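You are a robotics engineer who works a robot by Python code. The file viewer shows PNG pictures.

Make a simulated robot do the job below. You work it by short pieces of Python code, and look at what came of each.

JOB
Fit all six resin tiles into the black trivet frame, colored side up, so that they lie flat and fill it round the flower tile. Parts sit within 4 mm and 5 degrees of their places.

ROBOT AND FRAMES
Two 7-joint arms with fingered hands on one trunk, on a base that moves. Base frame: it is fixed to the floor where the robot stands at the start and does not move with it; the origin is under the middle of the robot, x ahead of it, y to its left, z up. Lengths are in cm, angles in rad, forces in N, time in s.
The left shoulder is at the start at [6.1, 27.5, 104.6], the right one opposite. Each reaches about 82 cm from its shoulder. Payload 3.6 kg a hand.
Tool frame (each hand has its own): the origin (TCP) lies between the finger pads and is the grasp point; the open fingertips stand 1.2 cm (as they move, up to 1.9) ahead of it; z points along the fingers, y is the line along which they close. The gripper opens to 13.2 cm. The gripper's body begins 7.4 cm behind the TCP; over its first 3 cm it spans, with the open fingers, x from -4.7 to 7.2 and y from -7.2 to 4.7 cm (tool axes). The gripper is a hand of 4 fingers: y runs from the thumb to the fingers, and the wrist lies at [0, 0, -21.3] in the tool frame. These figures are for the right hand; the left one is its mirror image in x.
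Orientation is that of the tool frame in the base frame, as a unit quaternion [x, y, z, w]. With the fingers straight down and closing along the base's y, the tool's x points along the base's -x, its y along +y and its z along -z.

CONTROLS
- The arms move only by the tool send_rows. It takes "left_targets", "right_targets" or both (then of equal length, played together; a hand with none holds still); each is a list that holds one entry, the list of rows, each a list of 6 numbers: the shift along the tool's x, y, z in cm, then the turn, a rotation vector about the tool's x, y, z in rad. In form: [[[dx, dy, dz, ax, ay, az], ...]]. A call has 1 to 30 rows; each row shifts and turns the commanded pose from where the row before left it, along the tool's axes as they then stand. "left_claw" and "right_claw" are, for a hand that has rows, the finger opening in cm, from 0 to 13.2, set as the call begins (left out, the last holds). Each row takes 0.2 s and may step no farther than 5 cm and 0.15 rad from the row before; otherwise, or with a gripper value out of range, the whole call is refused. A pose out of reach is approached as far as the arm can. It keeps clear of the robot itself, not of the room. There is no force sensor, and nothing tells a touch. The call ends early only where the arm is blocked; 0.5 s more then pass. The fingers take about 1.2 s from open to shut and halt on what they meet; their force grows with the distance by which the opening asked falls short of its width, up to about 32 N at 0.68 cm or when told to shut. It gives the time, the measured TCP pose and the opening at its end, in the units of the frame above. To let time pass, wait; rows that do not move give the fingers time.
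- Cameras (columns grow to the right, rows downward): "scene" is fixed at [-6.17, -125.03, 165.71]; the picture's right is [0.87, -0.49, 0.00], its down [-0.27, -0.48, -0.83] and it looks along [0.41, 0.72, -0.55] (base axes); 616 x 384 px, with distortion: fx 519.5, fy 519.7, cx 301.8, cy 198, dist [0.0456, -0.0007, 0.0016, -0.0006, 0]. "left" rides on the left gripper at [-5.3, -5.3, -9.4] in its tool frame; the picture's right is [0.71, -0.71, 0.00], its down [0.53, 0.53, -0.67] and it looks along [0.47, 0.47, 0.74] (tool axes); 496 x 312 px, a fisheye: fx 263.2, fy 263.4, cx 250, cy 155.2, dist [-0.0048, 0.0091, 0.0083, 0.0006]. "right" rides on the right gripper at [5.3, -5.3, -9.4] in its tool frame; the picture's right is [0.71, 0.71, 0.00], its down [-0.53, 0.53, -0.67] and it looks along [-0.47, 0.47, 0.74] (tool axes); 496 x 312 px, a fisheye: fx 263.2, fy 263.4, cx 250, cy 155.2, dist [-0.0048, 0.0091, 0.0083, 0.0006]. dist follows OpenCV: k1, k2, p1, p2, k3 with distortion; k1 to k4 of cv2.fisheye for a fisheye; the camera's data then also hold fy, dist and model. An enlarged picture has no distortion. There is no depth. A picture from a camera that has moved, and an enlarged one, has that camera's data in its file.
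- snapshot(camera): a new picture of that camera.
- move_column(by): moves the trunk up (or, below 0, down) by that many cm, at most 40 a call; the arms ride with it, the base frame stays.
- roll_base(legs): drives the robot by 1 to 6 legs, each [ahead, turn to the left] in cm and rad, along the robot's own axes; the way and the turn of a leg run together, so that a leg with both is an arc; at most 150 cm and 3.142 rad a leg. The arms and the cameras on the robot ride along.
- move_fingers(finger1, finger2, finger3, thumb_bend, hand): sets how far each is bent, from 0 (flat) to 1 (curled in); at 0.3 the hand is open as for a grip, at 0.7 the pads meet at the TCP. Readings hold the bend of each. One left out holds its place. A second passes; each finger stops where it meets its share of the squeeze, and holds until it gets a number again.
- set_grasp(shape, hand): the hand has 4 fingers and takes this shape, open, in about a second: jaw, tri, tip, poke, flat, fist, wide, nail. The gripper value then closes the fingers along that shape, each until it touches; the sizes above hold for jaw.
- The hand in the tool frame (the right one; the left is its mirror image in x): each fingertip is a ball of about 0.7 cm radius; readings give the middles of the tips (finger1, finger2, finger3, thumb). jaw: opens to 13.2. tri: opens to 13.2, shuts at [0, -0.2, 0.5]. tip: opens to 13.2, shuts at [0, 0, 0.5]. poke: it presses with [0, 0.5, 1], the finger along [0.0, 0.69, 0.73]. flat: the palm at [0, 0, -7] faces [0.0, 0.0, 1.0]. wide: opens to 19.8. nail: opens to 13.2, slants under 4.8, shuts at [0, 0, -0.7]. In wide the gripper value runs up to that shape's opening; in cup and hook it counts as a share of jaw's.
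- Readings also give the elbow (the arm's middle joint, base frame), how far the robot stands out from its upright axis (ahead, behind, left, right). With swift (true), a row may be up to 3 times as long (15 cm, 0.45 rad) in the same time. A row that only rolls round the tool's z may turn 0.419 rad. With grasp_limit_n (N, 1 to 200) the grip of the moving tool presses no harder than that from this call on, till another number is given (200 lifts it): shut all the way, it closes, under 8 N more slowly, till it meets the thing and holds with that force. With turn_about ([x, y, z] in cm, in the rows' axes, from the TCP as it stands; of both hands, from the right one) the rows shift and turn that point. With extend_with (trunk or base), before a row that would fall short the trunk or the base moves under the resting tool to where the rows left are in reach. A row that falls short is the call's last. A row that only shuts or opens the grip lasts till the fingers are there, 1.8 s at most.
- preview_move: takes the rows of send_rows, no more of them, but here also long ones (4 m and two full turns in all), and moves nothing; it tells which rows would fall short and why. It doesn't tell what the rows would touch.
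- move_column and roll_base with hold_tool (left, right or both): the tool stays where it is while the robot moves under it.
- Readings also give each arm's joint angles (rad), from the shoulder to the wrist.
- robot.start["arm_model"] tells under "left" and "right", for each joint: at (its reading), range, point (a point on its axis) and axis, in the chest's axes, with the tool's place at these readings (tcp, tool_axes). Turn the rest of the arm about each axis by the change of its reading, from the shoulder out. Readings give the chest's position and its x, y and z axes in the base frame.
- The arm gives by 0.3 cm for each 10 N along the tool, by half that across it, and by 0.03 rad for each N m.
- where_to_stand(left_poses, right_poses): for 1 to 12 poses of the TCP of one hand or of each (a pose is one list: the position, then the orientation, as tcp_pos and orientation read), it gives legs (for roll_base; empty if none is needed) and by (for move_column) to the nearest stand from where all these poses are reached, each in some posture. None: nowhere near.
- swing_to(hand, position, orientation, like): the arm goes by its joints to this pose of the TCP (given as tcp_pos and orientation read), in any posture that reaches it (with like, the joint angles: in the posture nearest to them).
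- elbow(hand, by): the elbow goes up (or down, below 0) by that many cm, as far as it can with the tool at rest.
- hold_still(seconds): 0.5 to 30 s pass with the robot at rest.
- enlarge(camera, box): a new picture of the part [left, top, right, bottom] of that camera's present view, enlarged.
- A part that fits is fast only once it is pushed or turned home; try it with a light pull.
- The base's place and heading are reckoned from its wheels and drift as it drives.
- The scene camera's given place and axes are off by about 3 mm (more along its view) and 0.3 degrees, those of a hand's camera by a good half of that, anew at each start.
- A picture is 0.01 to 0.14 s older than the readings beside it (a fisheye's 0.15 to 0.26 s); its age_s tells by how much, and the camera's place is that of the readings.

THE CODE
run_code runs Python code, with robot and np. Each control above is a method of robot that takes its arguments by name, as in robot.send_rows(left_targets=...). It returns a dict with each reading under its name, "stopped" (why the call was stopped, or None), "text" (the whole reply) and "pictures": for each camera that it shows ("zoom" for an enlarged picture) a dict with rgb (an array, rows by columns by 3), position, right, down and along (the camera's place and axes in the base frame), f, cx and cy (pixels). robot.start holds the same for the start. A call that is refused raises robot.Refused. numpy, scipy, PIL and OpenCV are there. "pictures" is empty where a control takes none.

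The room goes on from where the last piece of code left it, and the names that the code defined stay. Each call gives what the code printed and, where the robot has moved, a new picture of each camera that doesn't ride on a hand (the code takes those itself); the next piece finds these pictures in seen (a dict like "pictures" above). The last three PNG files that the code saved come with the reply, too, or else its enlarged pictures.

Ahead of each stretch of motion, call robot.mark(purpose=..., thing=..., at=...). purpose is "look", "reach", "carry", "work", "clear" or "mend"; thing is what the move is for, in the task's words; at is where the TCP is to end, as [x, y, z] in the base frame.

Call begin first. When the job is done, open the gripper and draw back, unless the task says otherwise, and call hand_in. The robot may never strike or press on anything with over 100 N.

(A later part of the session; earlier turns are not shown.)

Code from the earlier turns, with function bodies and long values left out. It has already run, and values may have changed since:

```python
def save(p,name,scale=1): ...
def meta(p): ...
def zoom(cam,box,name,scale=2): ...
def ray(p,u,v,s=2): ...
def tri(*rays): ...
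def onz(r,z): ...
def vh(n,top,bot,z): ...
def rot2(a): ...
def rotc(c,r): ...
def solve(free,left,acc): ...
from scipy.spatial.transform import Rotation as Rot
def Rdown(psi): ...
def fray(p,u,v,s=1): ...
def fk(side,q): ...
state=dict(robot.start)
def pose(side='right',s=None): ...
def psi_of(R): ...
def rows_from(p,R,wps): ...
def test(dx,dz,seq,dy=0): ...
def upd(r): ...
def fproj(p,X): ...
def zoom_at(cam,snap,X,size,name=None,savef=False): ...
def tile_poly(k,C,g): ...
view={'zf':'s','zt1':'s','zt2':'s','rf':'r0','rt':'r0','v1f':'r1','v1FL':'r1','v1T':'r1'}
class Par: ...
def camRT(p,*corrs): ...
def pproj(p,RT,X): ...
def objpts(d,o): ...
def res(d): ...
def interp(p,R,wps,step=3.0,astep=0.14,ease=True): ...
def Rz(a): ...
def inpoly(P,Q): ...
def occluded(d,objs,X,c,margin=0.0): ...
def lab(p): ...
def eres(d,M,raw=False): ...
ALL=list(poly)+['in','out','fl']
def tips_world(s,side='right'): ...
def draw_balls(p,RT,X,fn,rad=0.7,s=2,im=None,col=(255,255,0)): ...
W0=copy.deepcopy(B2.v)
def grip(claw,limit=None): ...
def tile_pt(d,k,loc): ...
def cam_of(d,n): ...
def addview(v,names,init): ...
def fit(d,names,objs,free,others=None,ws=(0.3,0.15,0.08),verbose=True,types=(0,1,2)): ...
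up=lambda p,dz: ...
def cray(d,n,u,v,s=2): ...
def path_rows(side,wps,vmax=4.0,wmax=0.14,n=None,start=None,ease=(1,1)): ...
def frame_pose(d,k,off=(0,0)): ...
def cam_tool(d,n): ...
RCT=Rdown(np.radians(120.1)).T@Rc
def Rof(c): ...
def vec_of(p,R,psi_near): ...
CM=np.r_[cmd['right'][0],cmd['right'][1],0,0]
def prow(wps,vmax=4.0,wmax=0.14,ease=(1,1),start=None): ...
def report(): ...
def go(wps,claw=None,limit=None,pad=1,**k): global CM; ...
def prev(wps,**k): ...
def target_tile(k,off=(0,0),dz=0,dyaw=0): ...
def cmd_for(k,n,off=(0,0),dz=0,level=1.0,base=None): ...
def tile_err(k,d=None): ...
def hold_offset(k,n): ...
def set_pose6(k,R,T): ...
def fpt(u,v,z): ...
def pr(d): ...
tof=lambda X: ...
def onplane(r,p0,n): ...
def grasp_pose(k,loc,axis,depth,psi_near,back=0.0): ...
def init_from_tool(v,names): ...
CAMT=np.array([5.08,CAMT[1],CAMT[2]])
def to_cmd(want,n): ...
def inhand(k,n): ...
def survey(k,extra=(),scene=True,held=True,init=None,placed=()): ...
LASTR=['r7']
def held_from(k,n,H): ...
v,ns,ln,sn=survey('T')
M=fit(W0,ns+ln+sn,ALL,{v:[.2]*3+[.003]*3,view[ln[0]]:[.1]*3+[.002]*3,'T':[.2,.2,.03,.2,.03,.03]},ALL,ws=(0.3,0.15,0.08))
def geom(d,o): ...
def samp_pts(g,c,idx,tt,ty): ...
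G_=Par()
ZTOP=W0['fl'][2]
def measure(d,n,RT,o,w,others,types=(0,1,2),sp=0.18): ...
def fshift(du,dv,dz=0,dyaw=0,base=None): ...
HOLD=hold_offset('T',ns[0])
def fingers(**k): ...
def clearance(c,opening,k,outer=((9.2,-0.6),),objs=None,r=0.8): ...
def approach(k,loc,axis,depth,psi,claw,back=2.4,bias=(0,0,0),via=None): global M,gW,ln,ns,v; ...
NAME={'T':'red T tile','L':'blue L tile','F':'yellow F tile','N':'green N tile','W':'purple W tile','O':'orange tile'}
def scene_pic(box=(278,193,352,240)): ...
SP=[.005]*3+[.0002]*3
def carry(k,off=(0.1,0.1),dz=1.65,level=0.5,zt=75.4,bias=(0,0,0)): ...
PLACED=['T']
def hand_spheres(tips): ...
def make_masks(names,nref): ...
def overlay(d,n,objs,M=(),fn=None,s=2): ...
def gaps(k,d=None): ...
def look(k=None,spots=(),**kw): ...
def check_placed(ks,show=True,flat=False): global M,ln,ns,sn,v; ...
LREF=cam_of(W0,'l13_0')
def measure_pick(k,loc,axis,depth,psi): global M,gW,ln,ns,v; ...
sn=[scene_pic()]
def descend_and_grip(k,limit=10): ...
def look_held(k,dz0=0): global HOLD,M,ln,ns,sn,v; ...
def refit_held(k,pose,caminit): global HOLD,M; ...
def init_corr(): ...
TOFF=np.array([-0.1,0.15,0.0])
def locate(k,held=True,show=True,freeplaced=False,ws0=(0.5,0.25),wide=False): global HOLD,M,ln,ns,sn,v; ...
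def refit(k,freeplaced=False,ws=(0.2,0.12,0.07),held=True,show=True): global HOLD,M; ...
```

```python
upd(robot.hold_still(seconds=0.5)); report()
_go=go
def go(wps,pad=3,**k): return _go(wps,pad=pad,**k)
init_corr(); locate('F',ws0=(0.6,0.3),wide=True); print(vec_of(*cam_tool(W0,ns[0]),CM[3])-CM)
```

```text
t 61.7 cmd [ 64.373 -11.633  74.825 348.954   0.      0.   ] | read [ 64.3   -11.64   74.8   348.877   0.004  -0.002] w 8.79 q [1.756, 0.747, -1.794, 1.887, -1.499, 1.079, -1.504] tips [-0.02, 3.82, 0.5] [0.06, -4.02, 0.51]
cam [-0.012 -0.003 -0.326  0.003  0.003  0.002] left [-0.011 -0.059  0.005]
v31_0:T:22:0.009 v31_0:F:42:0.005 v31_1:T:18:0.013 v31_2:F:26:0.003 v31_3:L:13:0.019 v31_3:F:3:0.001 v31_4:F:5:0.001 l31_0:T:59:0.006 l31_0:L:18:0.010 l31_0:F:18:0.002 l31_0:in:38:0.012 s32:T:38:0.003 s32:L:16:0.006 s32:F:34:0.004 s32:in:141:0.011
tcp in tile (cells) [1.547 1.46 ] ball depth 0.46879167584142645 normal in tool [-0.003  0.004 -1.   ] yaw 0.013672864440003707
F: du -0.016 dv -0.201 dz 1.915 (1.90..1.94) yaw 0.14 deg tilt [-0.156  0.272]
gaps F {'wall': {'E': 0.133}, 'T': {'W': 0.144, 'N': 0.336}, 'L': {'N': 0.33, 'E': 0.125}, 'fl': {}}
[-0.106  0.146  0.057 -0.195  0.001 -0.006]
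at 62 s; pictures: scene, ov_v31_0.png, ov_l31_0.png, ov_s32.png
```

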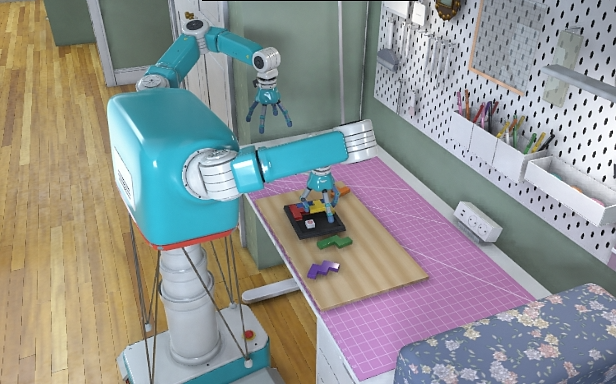

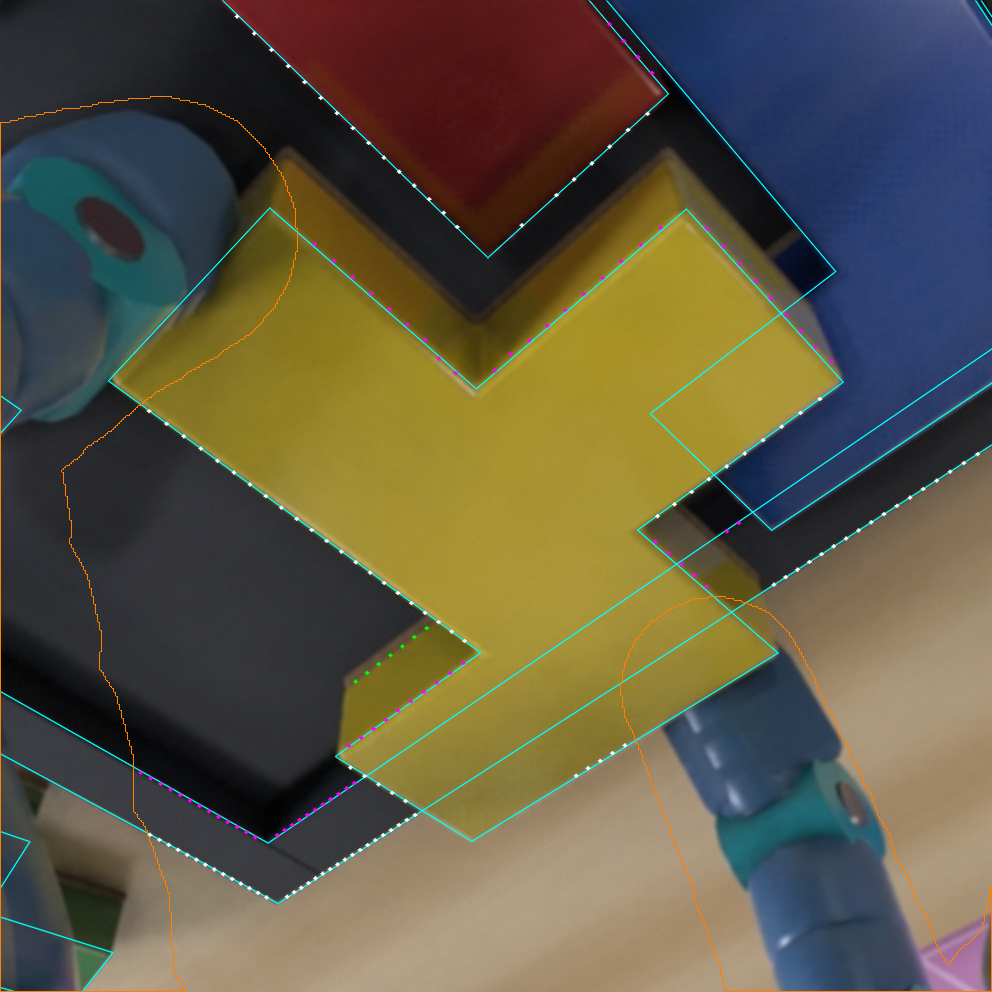

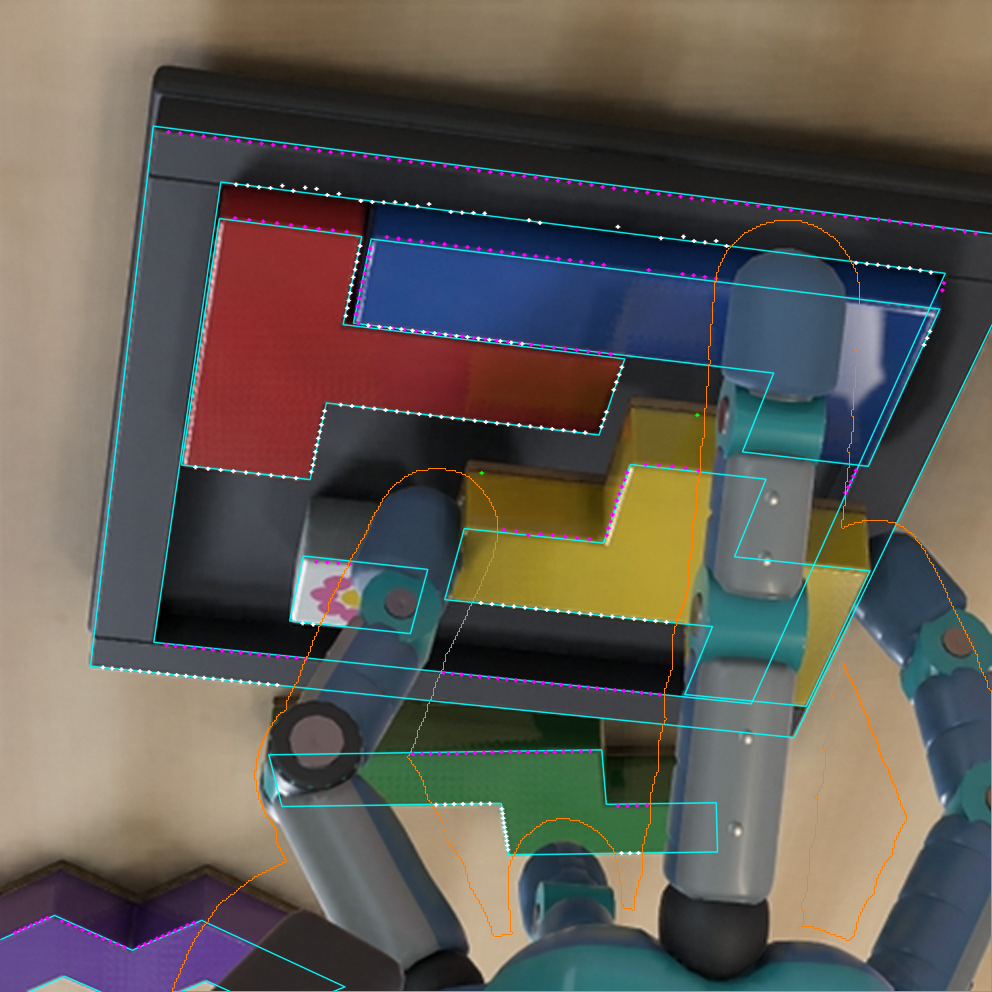

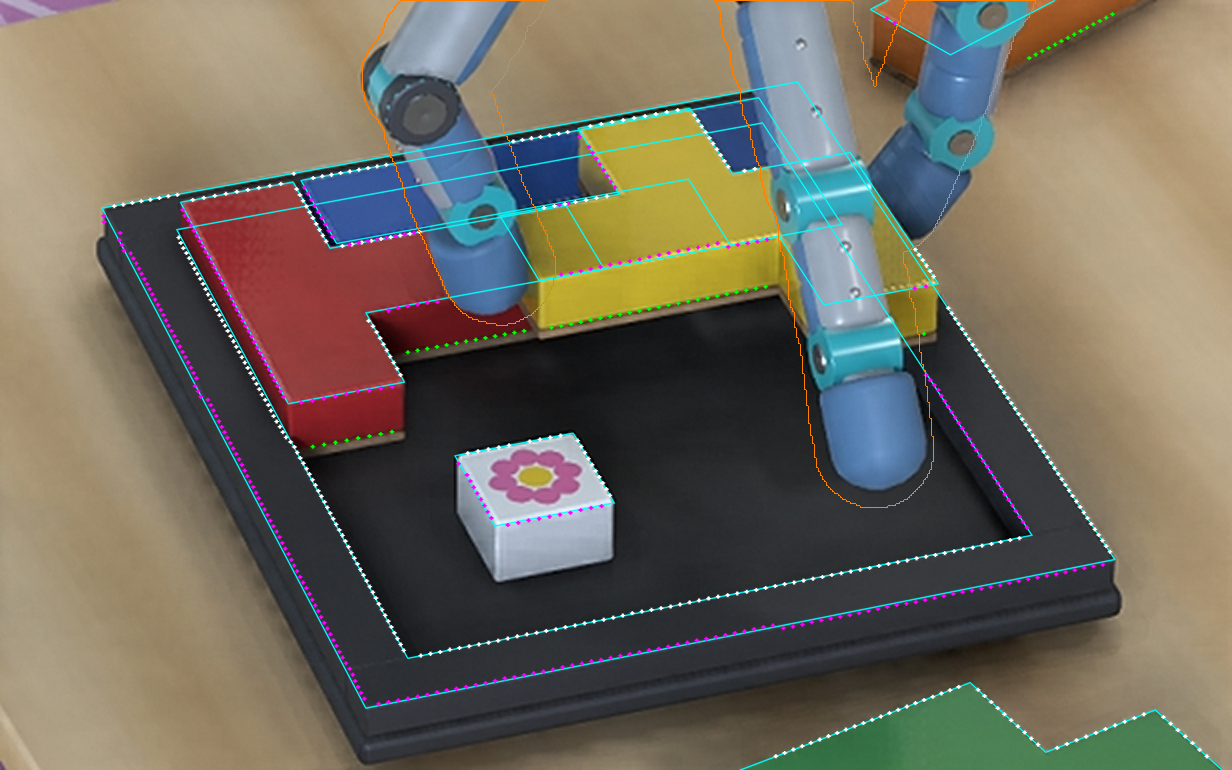

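```python
c1=cmd_for('F',ns[0],off=(-0.02,-0.17),dz=1.1,level=0); c2=cmd_for('F',ns[0],off=(-0.02,0.07),dz=0.85,level=0); c3=cmd_for('F',ns[0],off=(-0.02,0.08),dz=0.62,level=0); print(c3-CM)
go([c1,c2,c3],vmax=[0.4,0.2,0.2])
locate('F',freeplaced=True,ws0=(0.3,0.15)); print(vec_of(*cam_tool(W0,ns[0]),CM[3])-CM)
```

```text
[ 0.056  0.279 -1.295 -0.136  0.     0.   ]
t 63.8 cmd [ 64.429 -11.354  73.53  348.818   0.      0.   ] | read [ 64.42  -11.37   73.64  348.804   0.003  -0.003] w 8.79 q [1.735, 0.721, -1.803, 1.866, -1.524, 1.065, -1.494] tips [-0.02, 3.82, 0.5] [0.06, -4.02, 0.51]
cam [-0.184  0.    -0.31   0.002  0.004  0.001] left [-0.035 -0.037  0.048]
v33_0:T:24:0.011 v33_0:L:10:0.001 v33_0:F:46:0.004 v33_1:T:16:0.010 v33_2:F:18:0.002 v33_3:L:33:0.001 v33_3:F:2:0.004 v33_4:T:8:0.001 v33_4:L:60:0.006 v33_4:F:10:0.004 l33_0:T:89:0.005 l33_0:L:28:0.013 l33_0:F:18:0.004 l33_0:in:30:0.014 s34:T:45:0.005 s34:L:31:0.002 s34:F:34:0.003 s34:in:141:0.010
tcp in tile (cells) [1.553 1.462] ball depth 0.47025894703929577 normal in tool [-0.004 -0.002 -1.   ] yaw 0.030742163457233573
F: du -0.057 dv 0.132 dz 0.627 (0.61..0.64) yaw 0.02 deg tilt [-0.146 -0.155]
T: du -0.081 dv 0.061 dz 0.008 (0.01..0.01) yaw 0.18 deg tilt [0.015 0.015]
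L: du -0.002 dv 0.078 dz 0.020 (0.02..0.03) yaw 0.13 deg tilt [0.02  0.052]
gaps F {'wall': {'E': 0.172}, 'T': {'W': 0.132, 'N': 0.049}, 'L': {'N': 0.057, 'E': 0.164}, 'fl': {}}
[-0.139  0.219  0.06  -0.159 -0.    -0.006]
at 64 s; pictures: scene, ov_v33_0.png, ov_l33_0.png, ov_s34.png
```

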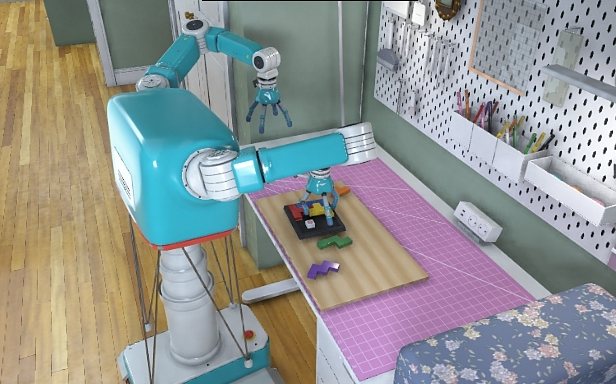

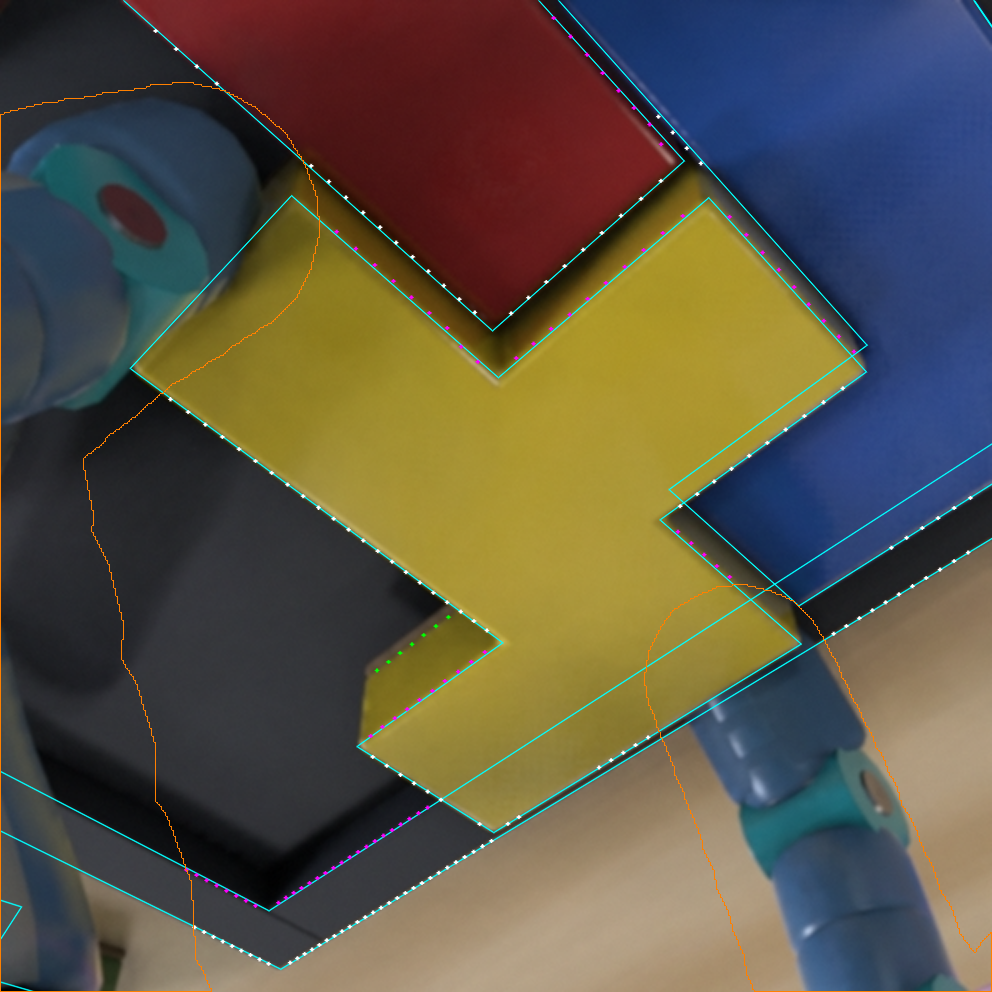

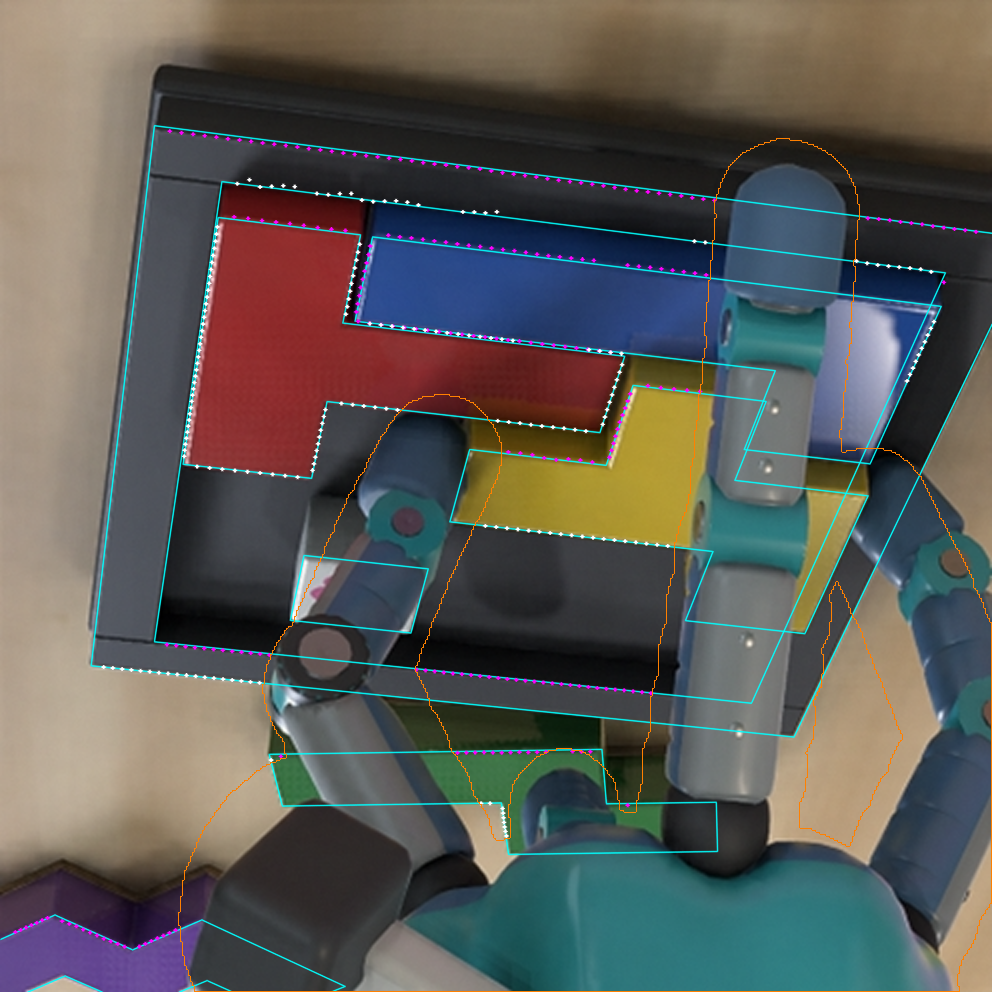

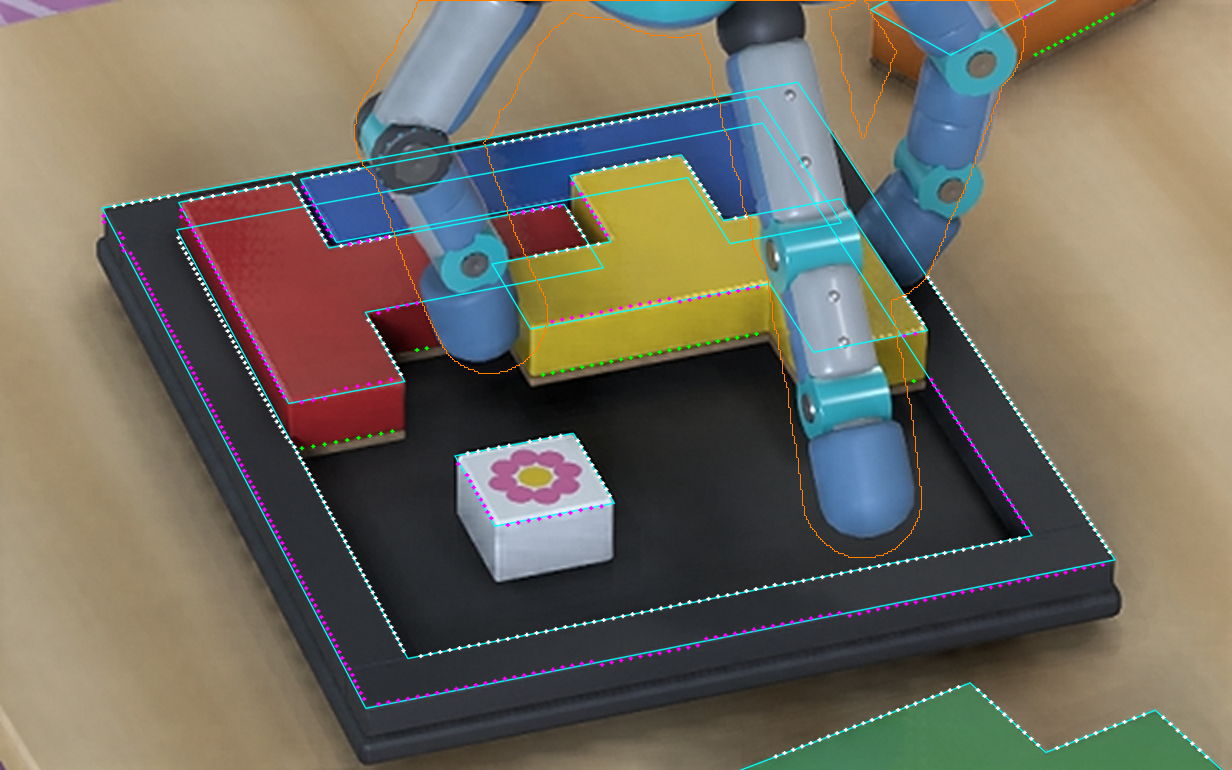

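```python
go([fshift(0.06,-0.03,-0.07)],pad=0)
robot.mark(purpose='clear',thing=NAME['F'],at=[*map(float,CM[:2]),76.0])
fingers(finger2=0.465,thumb_bend=0.455)
W0['F']=target_tile('F',(0,0.1))['F']; PLACED.append('F')
def check_placed(ks,show=True,flat=False):
    global v,ns,ln,sn,M
    v,ns,ln,_=survey(ks[0],scene=False); sn=[scene_pic()]; make_masks(ns,ns[0])
    fit(W0,ns,[o for o in ALL if o not in ks[:1]],{v:[.2]*3+[.003]*3},ALL,ws=(0.3,0.15),verbose=False); make_masks(ns+ln+sn,ns[0])
    fr={v:[.2]*3+[.003]*3,view[ln[0]]:[.04]*3+[.0008]*3,sn[0]:SP}
    for o in ks: fr[o]=[.1,.1,.02,.2,.03,.03] if o==ks[0] and not flat else [.1,.1,.02,.001,.0002,.0002]
    M=fit(W0,ns+ln+sn,ALL,fr,ALL,ws=(0.25,0.13,0.07),verbose=False)
    for o in ks: tile_err(o)
    if show:
        for n in(ns[0],ln[0],sn[0]): overlay(W0,n,ALL,M)
check_placed(['F','L','T']); gaps('F')
```

```text
t 64.3 cmd [ 64.482 -11.396  73.46  348.818   0.      0.   ] | read [ 64.41  -11.48   73.54  348.804   0.001  -0.004] w 8.8 q [1.733, 0.721, -1.803, 1.862, -1.524, 1.065, -1.496] tips [-0.02, 3.82, 0.5] [0.06, -4.02, 0.51]
t 65.6 w 9.15 bend [0.07, 0.44, 0.0, 0.45] tips [[9.38, -0.02, -0.74], [-0.05, 5.0, 0.53], [-9.77, -0.01, -1.12], [-0.01, -4.78, 0.47]] fingers
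F: du -0.110 dv 0.096 dz 0.018 (0.01..0.03) yaw 0.53 deg tilt [-0.047 -0.095]
L: du -0.005 dv 0.071 dz 0.021 (0.02..0.03) yaw 0.12 deg tilt [0.02  0.051]
T: du -0.080 dv 0.064 dz 0.008 (0.01..0.01) yaw -0.07 deg tilt [0.013 0.016]
gaps F {'wall': {'E': 0.195}, 'T': {'W': 0.047, 'N': 0.088}, 'L': {'N': 0.065, 'E': 0.231}, 'fl': {}}
at 66 s; pictures: scene, ov_v35_0.png, ov_l35_0.png, ov_s36.png
```

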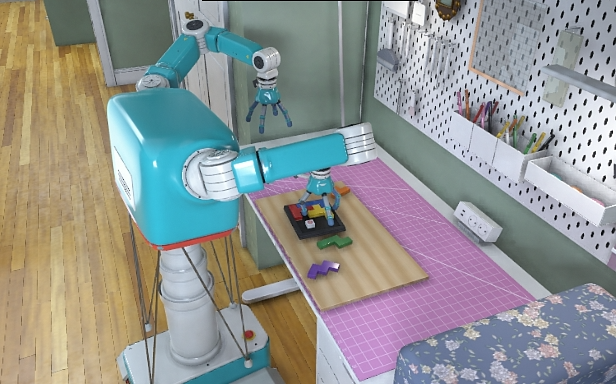

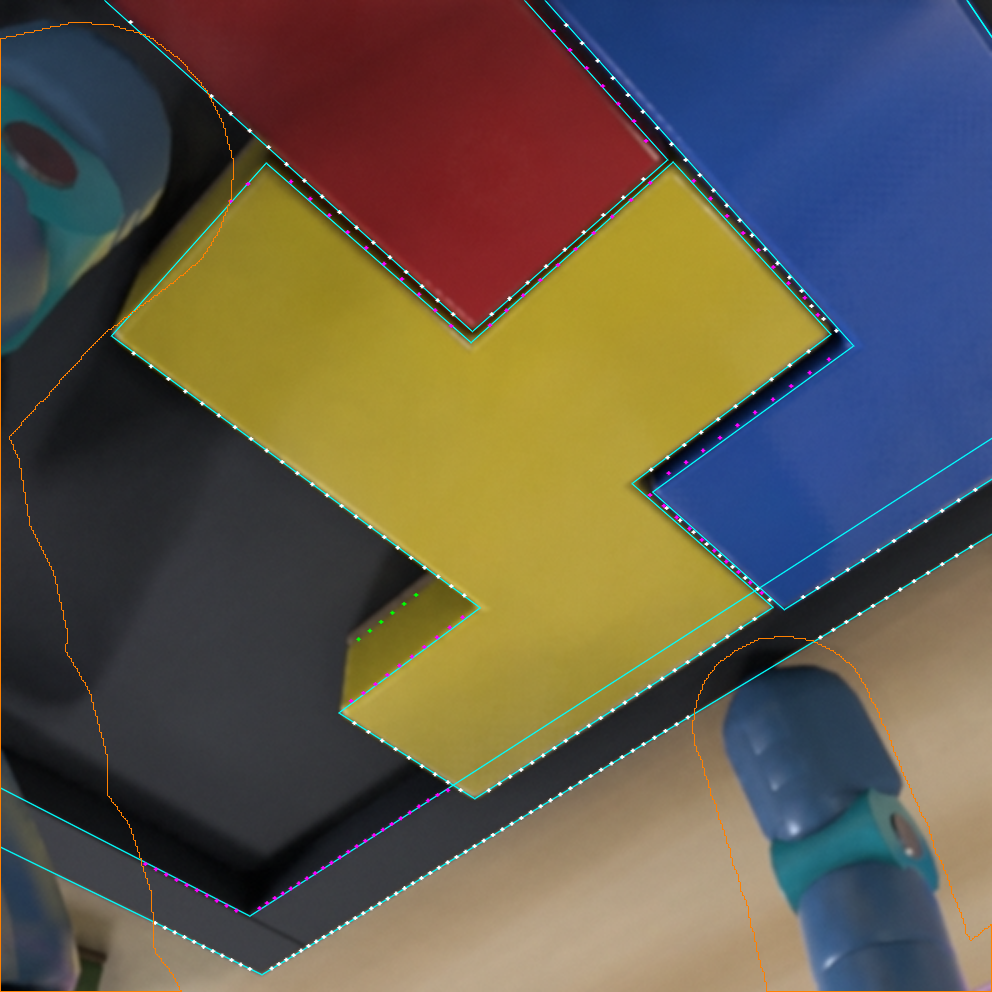

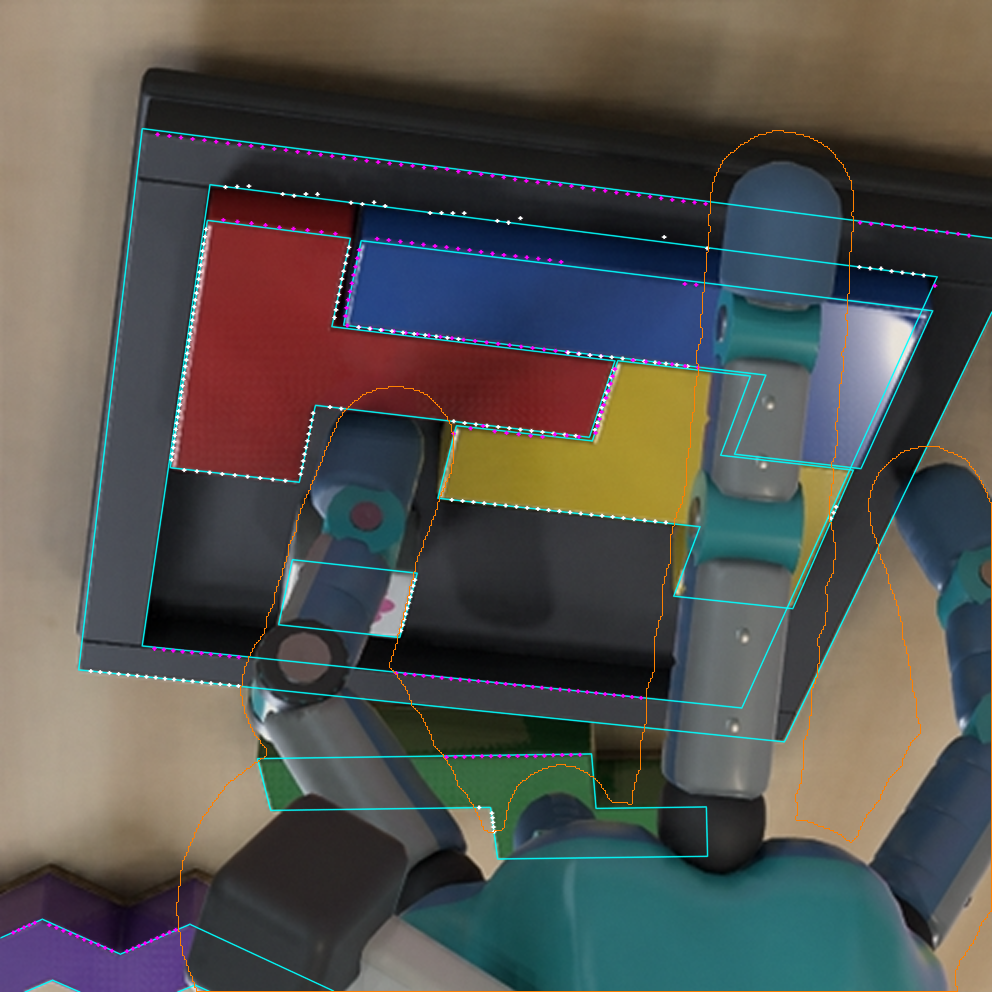

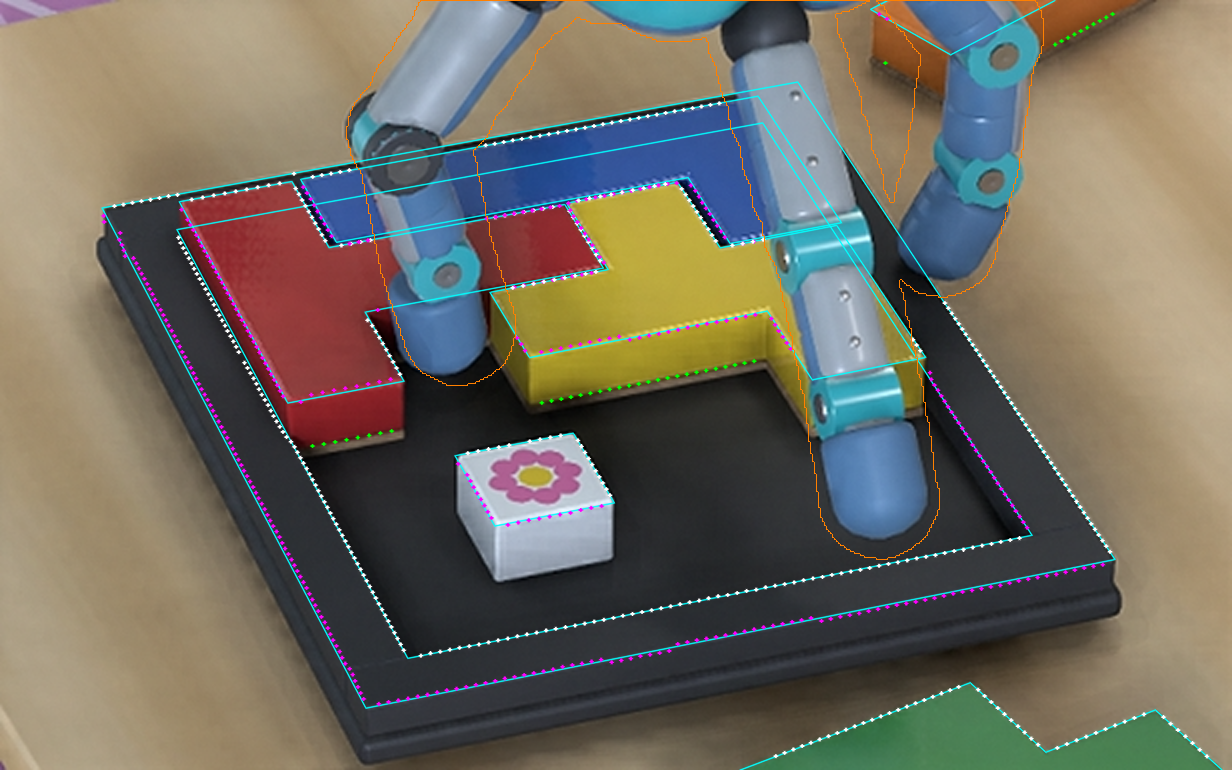

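```python
pt,Rt=cam_tool(W0,ns[0]); tw=pt+np.array(state['right_fingertips'])@Rt.T; print(tof(tw))
P,R,T,_,_=geom(W0,'F'); uF=tof(np.c_[P,np.zeros(len(P))]@R.T+T)[:,0].min(); gap=uF-tof(tw)[3,0]-0.72; print('west face',uF,'thumb gap',gap)
robot.mark(purpose='work',thing=NAME['F'],at=[*map(float,fshift(gap+0.15,0,-0.15)[:3])])
go([fshift(gap*0.7,0,-0.05),fshift(gap+0.15,0,-0.15)],vmax=0.25)
check_placed(['F','L','T'],flat=True); gaps('F')
pt,Rt=cam_tool(W0,ns[0]); tw=pt+np.array(state['right_fingertips'])@Rt.T; print(tof(tw))
```

```text
[[ 8.503 18.026 74.112]
 [13.549  8.602 72.906]
 [ 8.561 -1.121 74.602]
 [ 3.769  8.618 72.946]]
west face 4.733684045028058 thumb gap 0.24435968689988719
t 67.5 cmd [ 64.869 -11.473  73.31  348.818   0.      0.   ] | read [ 64.96  -11.4    73.34  348.804   0.001  -0.004] w 9.16 q [1.728, 0.719, -1.803, 1.847, -1.522, 1.063, -1.513] tips [0.02, 4.58, 0.57] [-0.01, -4.78, 0.47]
F: du -0.113 dv 0.094 dz 0.018 (0.01..0.03) yaw 0.49 deg tilt [-0.047 -0.096]
L: du -0.011 dv 0.075 dz 0.025 (0.02..0.03) yaw 0.06 deg tilt [0.018 0.05 ]
T: du -0.082 dv 0.063 dz 0.009 (0.01..0.01) yaw -0.04 deg tilt [0.012 0.016]
gaps F {'wall': {'E': 0.2}, 'T': {'W': 0.05, 'N': 0.091}, 'L': {'N': 0.07, 'E': 0.222}, 'fl': {}}
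[[ 8.901 18.019 74.06 ]
 [13.514  8.657 72.812]
 [ 8.936 -1.128 74.563]
 [ 4.154  8.615 72.908]]
at 68 s; pictures: scene, ov_v37_0.png, ov_l37_0.png, ov_s38.png
```

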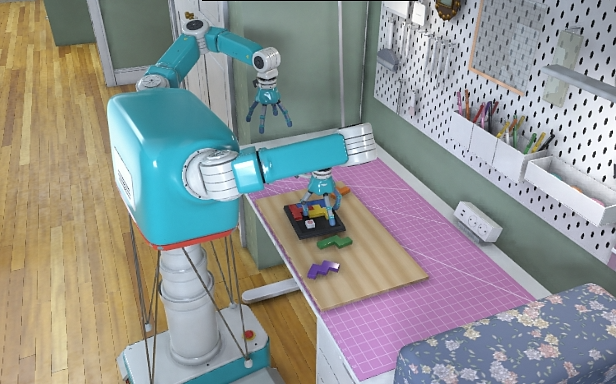

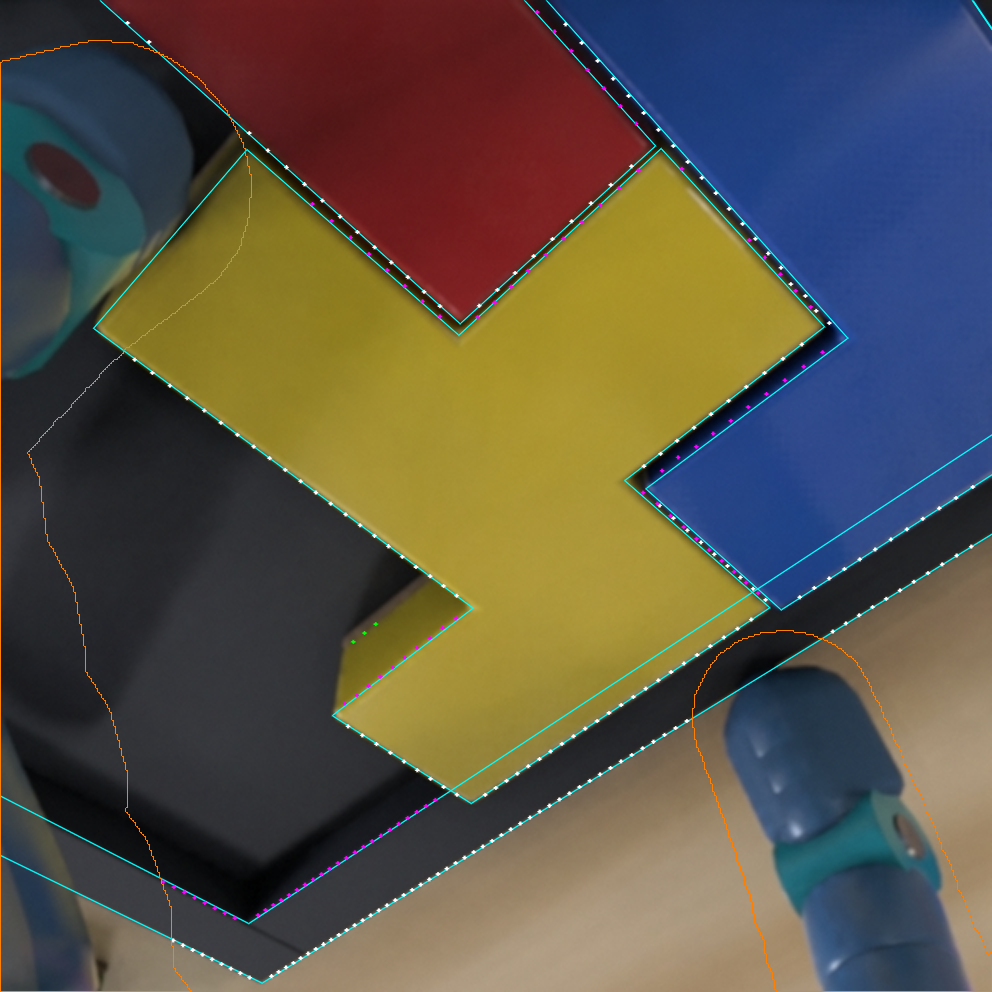

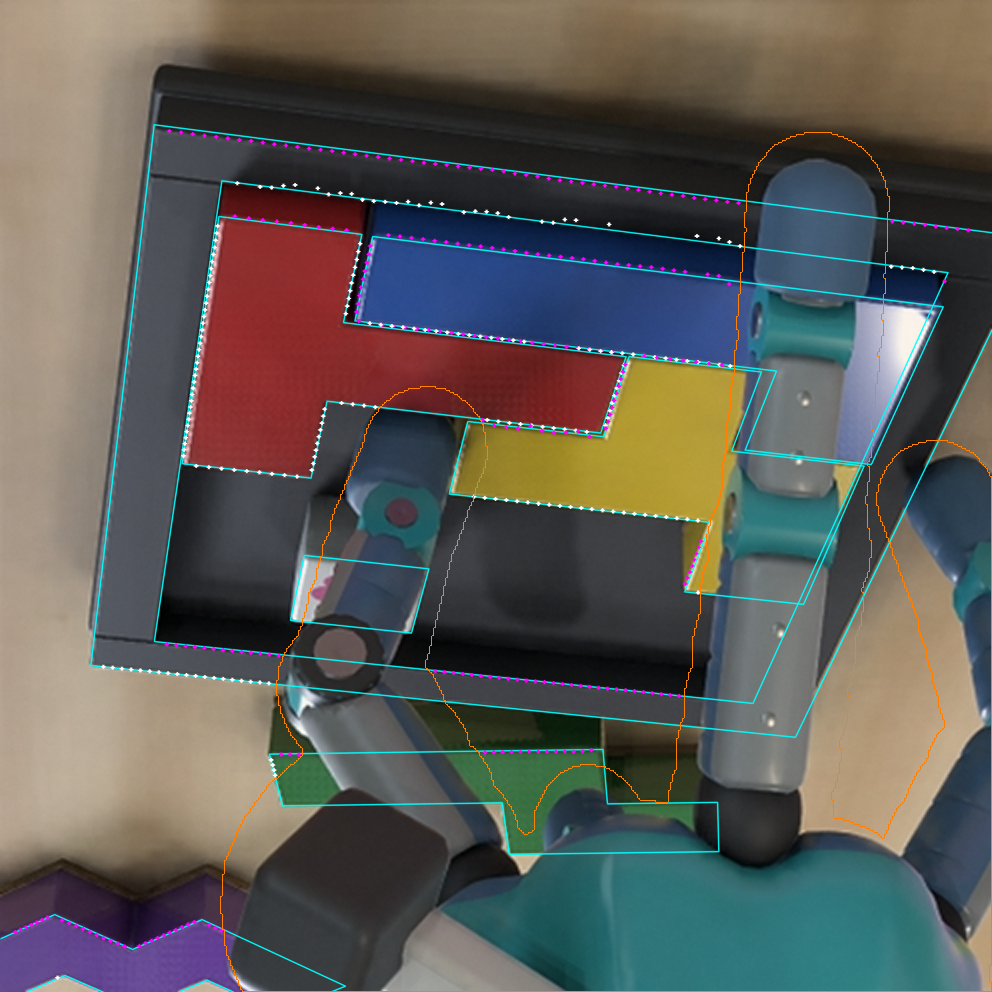

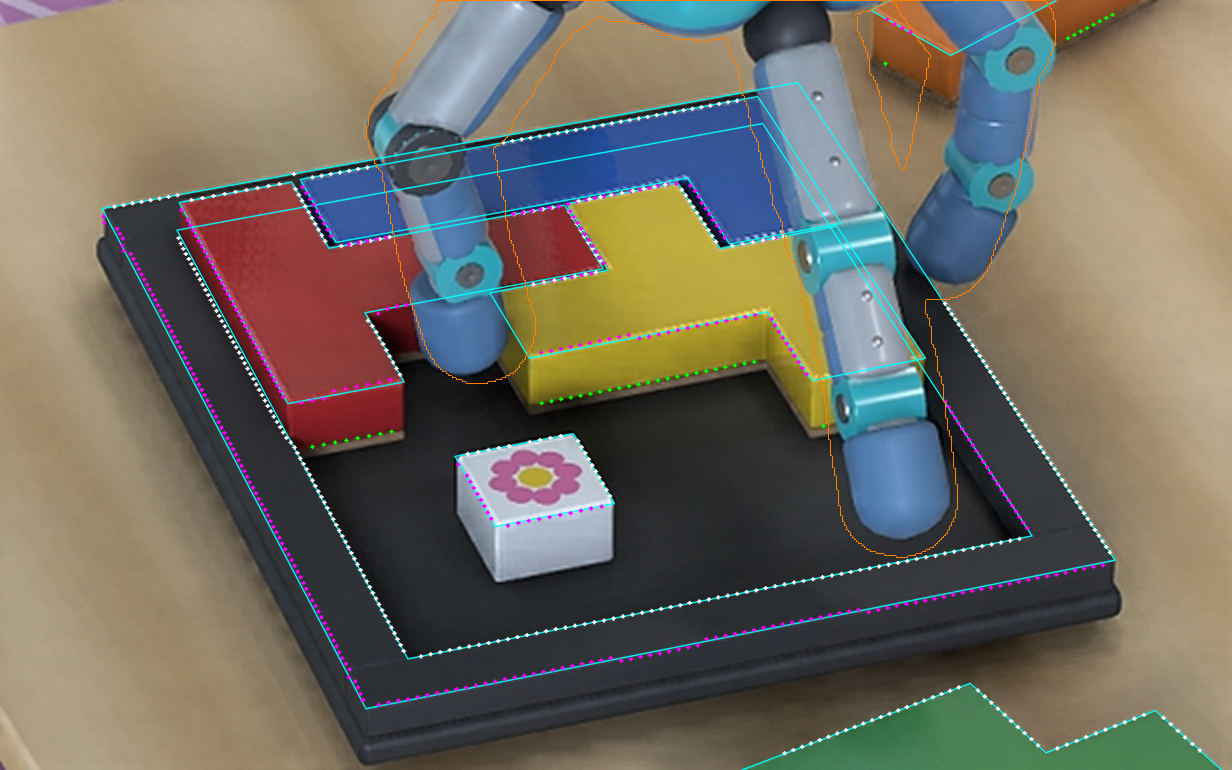

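```python
go([fshift(0.05,0,0.12),fshift(0.22,0,0.12)],vmax=0.2)
check_placed(['F','L','T'],flat=True,show=False); gaps('F'); overlay(W0,ns[0],ALL,M)
pt,Rt=cam_tool(W0,ns[0]); tw=pt+np.array(state['right_fingertips'])@Rt.T; print(tof(tw))
```

```text
t 69.1 cmd [ 65.084 -11.517  73.43  348.818   0.      0.   ] | read [ 65.09  -11.51   73.45  348.804   0.003  -0.003] w 9.15 q [1.728, 0.721, -1.801, 1.84, -1.517, 1.066, -1.522] tips [0.02, 4.57, 0.59] [-0.01, -4.78, 0.47]
F: du 0.064 dv 0.096 dz 0.019 (0.01..0.03) yaw 0.22 deg tilt [-0.048 -0.097]
L: du -0.018 dv 0.076 dz 0.027 (0.02..0.03) yaw 0.06 deg tilt [0.016 0.049]
T: du -0.078 dv 0.066 dz 0.009 (0.01..0.01) yaw -0.07 deg tilt [0.01  0.017]
gaps F {'wall': {'E': 0.039}, 'T': {'W': 0.238, 'N': 0.081}, 'L': {'N': 0.083, 'E': 0.033}, 'fl': {}}
[[ 9.104 18.022 74.151]
 [13.71   8.66  72.889]
 [ 9.144 -1.125 74.659]
 [ 4.36   8.616 72.998]]
at 69 s; pictures: scene, ov_v39_0.png
```

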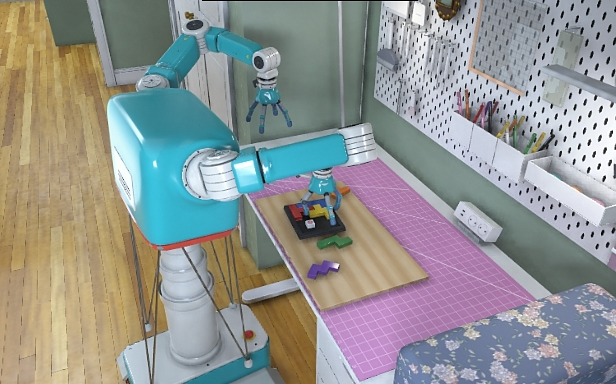

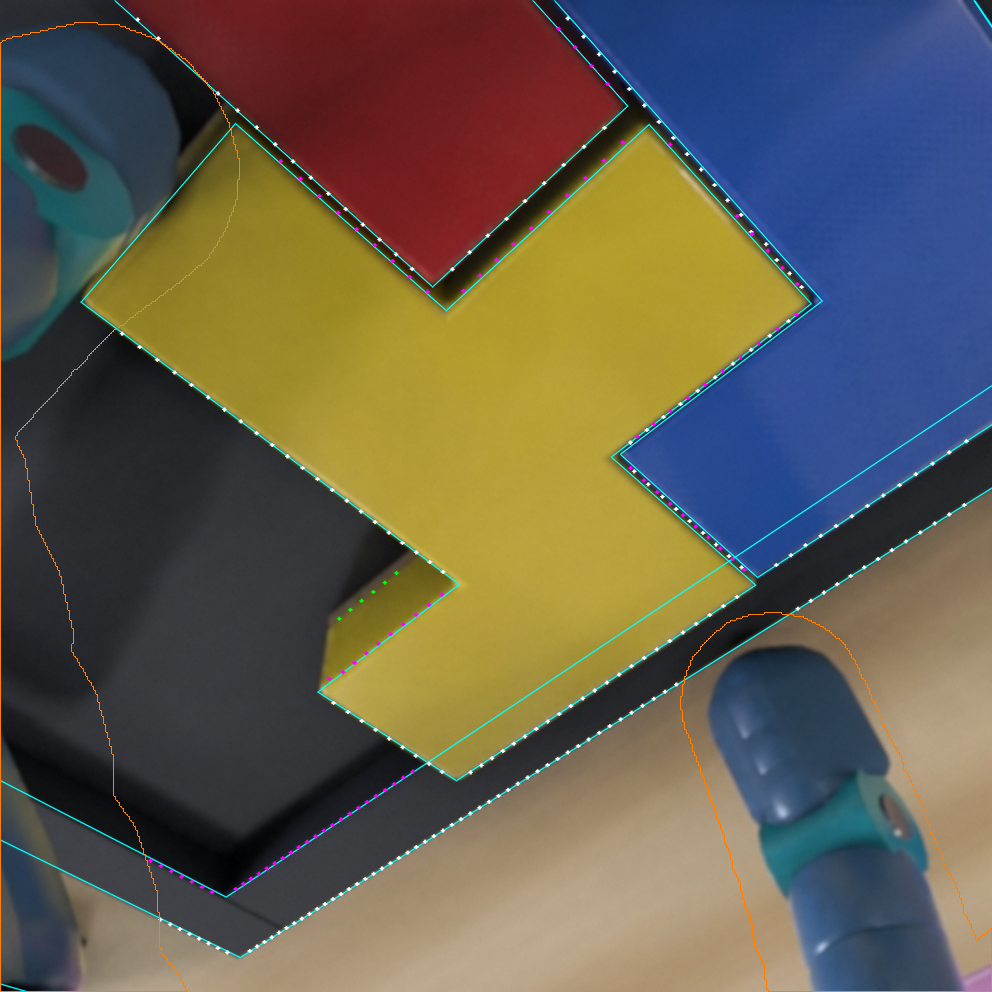

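```python
for k in PLACED: W0[k][3]=ZTOP+0.012; W0[k][4:]=0
gN=grasp_pose('N',(2.35,1.0),1,0.28,272); print(gN)
for op in(5.5,5.8,6.2): clearance(gN,op,'N',outer=((9.3,-0.7),(8.8,-0.25)),r=0.87)
print(tof(gN[None,:3]), tof((gN[:3]+Rof(gN)@np.array([0,-3.55,0.5]))[None]))
```

```text
[ 61.606 -25.537  72.046 271.729   0.      0.   ]
[('thumb', 0.52, 'out'), ('f2', 6.66, 'W'), ('f1@9.3', 4.34, 'out'), ('f3@9.3', 4.7, 'W'), ('f1@8.8', 3.97, 'out'), ('f3@8.8', 4.57, 'W')]
[('thumb', 0.38, 'out'), ('f2', 6.57, 'W'), ('f1@9.3', 4.34, 'out'), ('f3@9.3', 4.7, 'W'), ('f1@8.8', 3.97, 'out'), ('f3@8.8', 4.57, 'W')]
[('thumb', 0.18, 'out'), ('f2', 6.44, 'W'), ('f1@9.3', 4.34, 'out'), ('f3@9.3', 4.7, 'W'), ('f1@8.8', 3.97, 'out'), ('f3@8.8', 4.57, 'W')]
[[ 8.646 -5.988 72.046]] [[ 7.84  -2.531 71.546]]
at 69 s; pictures: none, as the robot has not moved
```

```python
robot.mark(purpose='clear',thing=NAME['F'],at=[*map(float,CM[:2]),75.8])
go([fshift(-0.15,0,0.3),fshift(-0.2,0,2.3)],vmax=[0.5,1.6],ease=(0,0),pad=0)
approach('N',(2.35,0.95),1,0.28,272,5.5,bias=(0.15,-0.2,0),back=2.0)
```

```text
t 70.0 cmd [ 64.888 -11.477  75.73  348.818   0.      0.   ] | read [ 64.99  -11.45   75.8   348.804   0.001  -0.004] w 9.15 q [1.763, 0.749, -1.775, 1.869, -1.48, 1.1, -1.525] tips [0.02, 4.57, 0.59] [-0.01, -4.78, 0.47]
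t 73.0 cmd [ 61.76  -25.857  74.046 271.729   0.      0.   ] | read [ 61.7   -25.69   73.96  271.49    0.002  -0.004] w 5.61 q [1.703, 1.166, -1.925, 2.122, -1.618, 0.995, -0.337] tips [-0.06, 3.45, 0.52] [-0.06, -3.38, 0.52]
tip [0.09, 0.53, 0.07, 0.53] [51.64, -47.71, 111.08]
   r41 [-0.351  0.077 -0.108  0.     0.001  0.001] +- [0.016 0.017 0.009 0.001 0.001 0.   ]
   v41_0:N:95:0.010 v41_1:W:26:0.010 v41_2:T:9:0.018 v41_2:in:39:0.010 v41_2:out:45:0.002 v41_2:fl:30:0.006
tool [ 61.56  -25.667  73.967 271.303   0.002  -0.01 ] tool-cmd [-0.2    0.19  -0.079 -0.426  0.002 -0.01 ] grasp [ 61.61  -25.657  72.046 271.729   0.      0.   ]
at 73 s; pictures: scene, ov_v41_0.png
```

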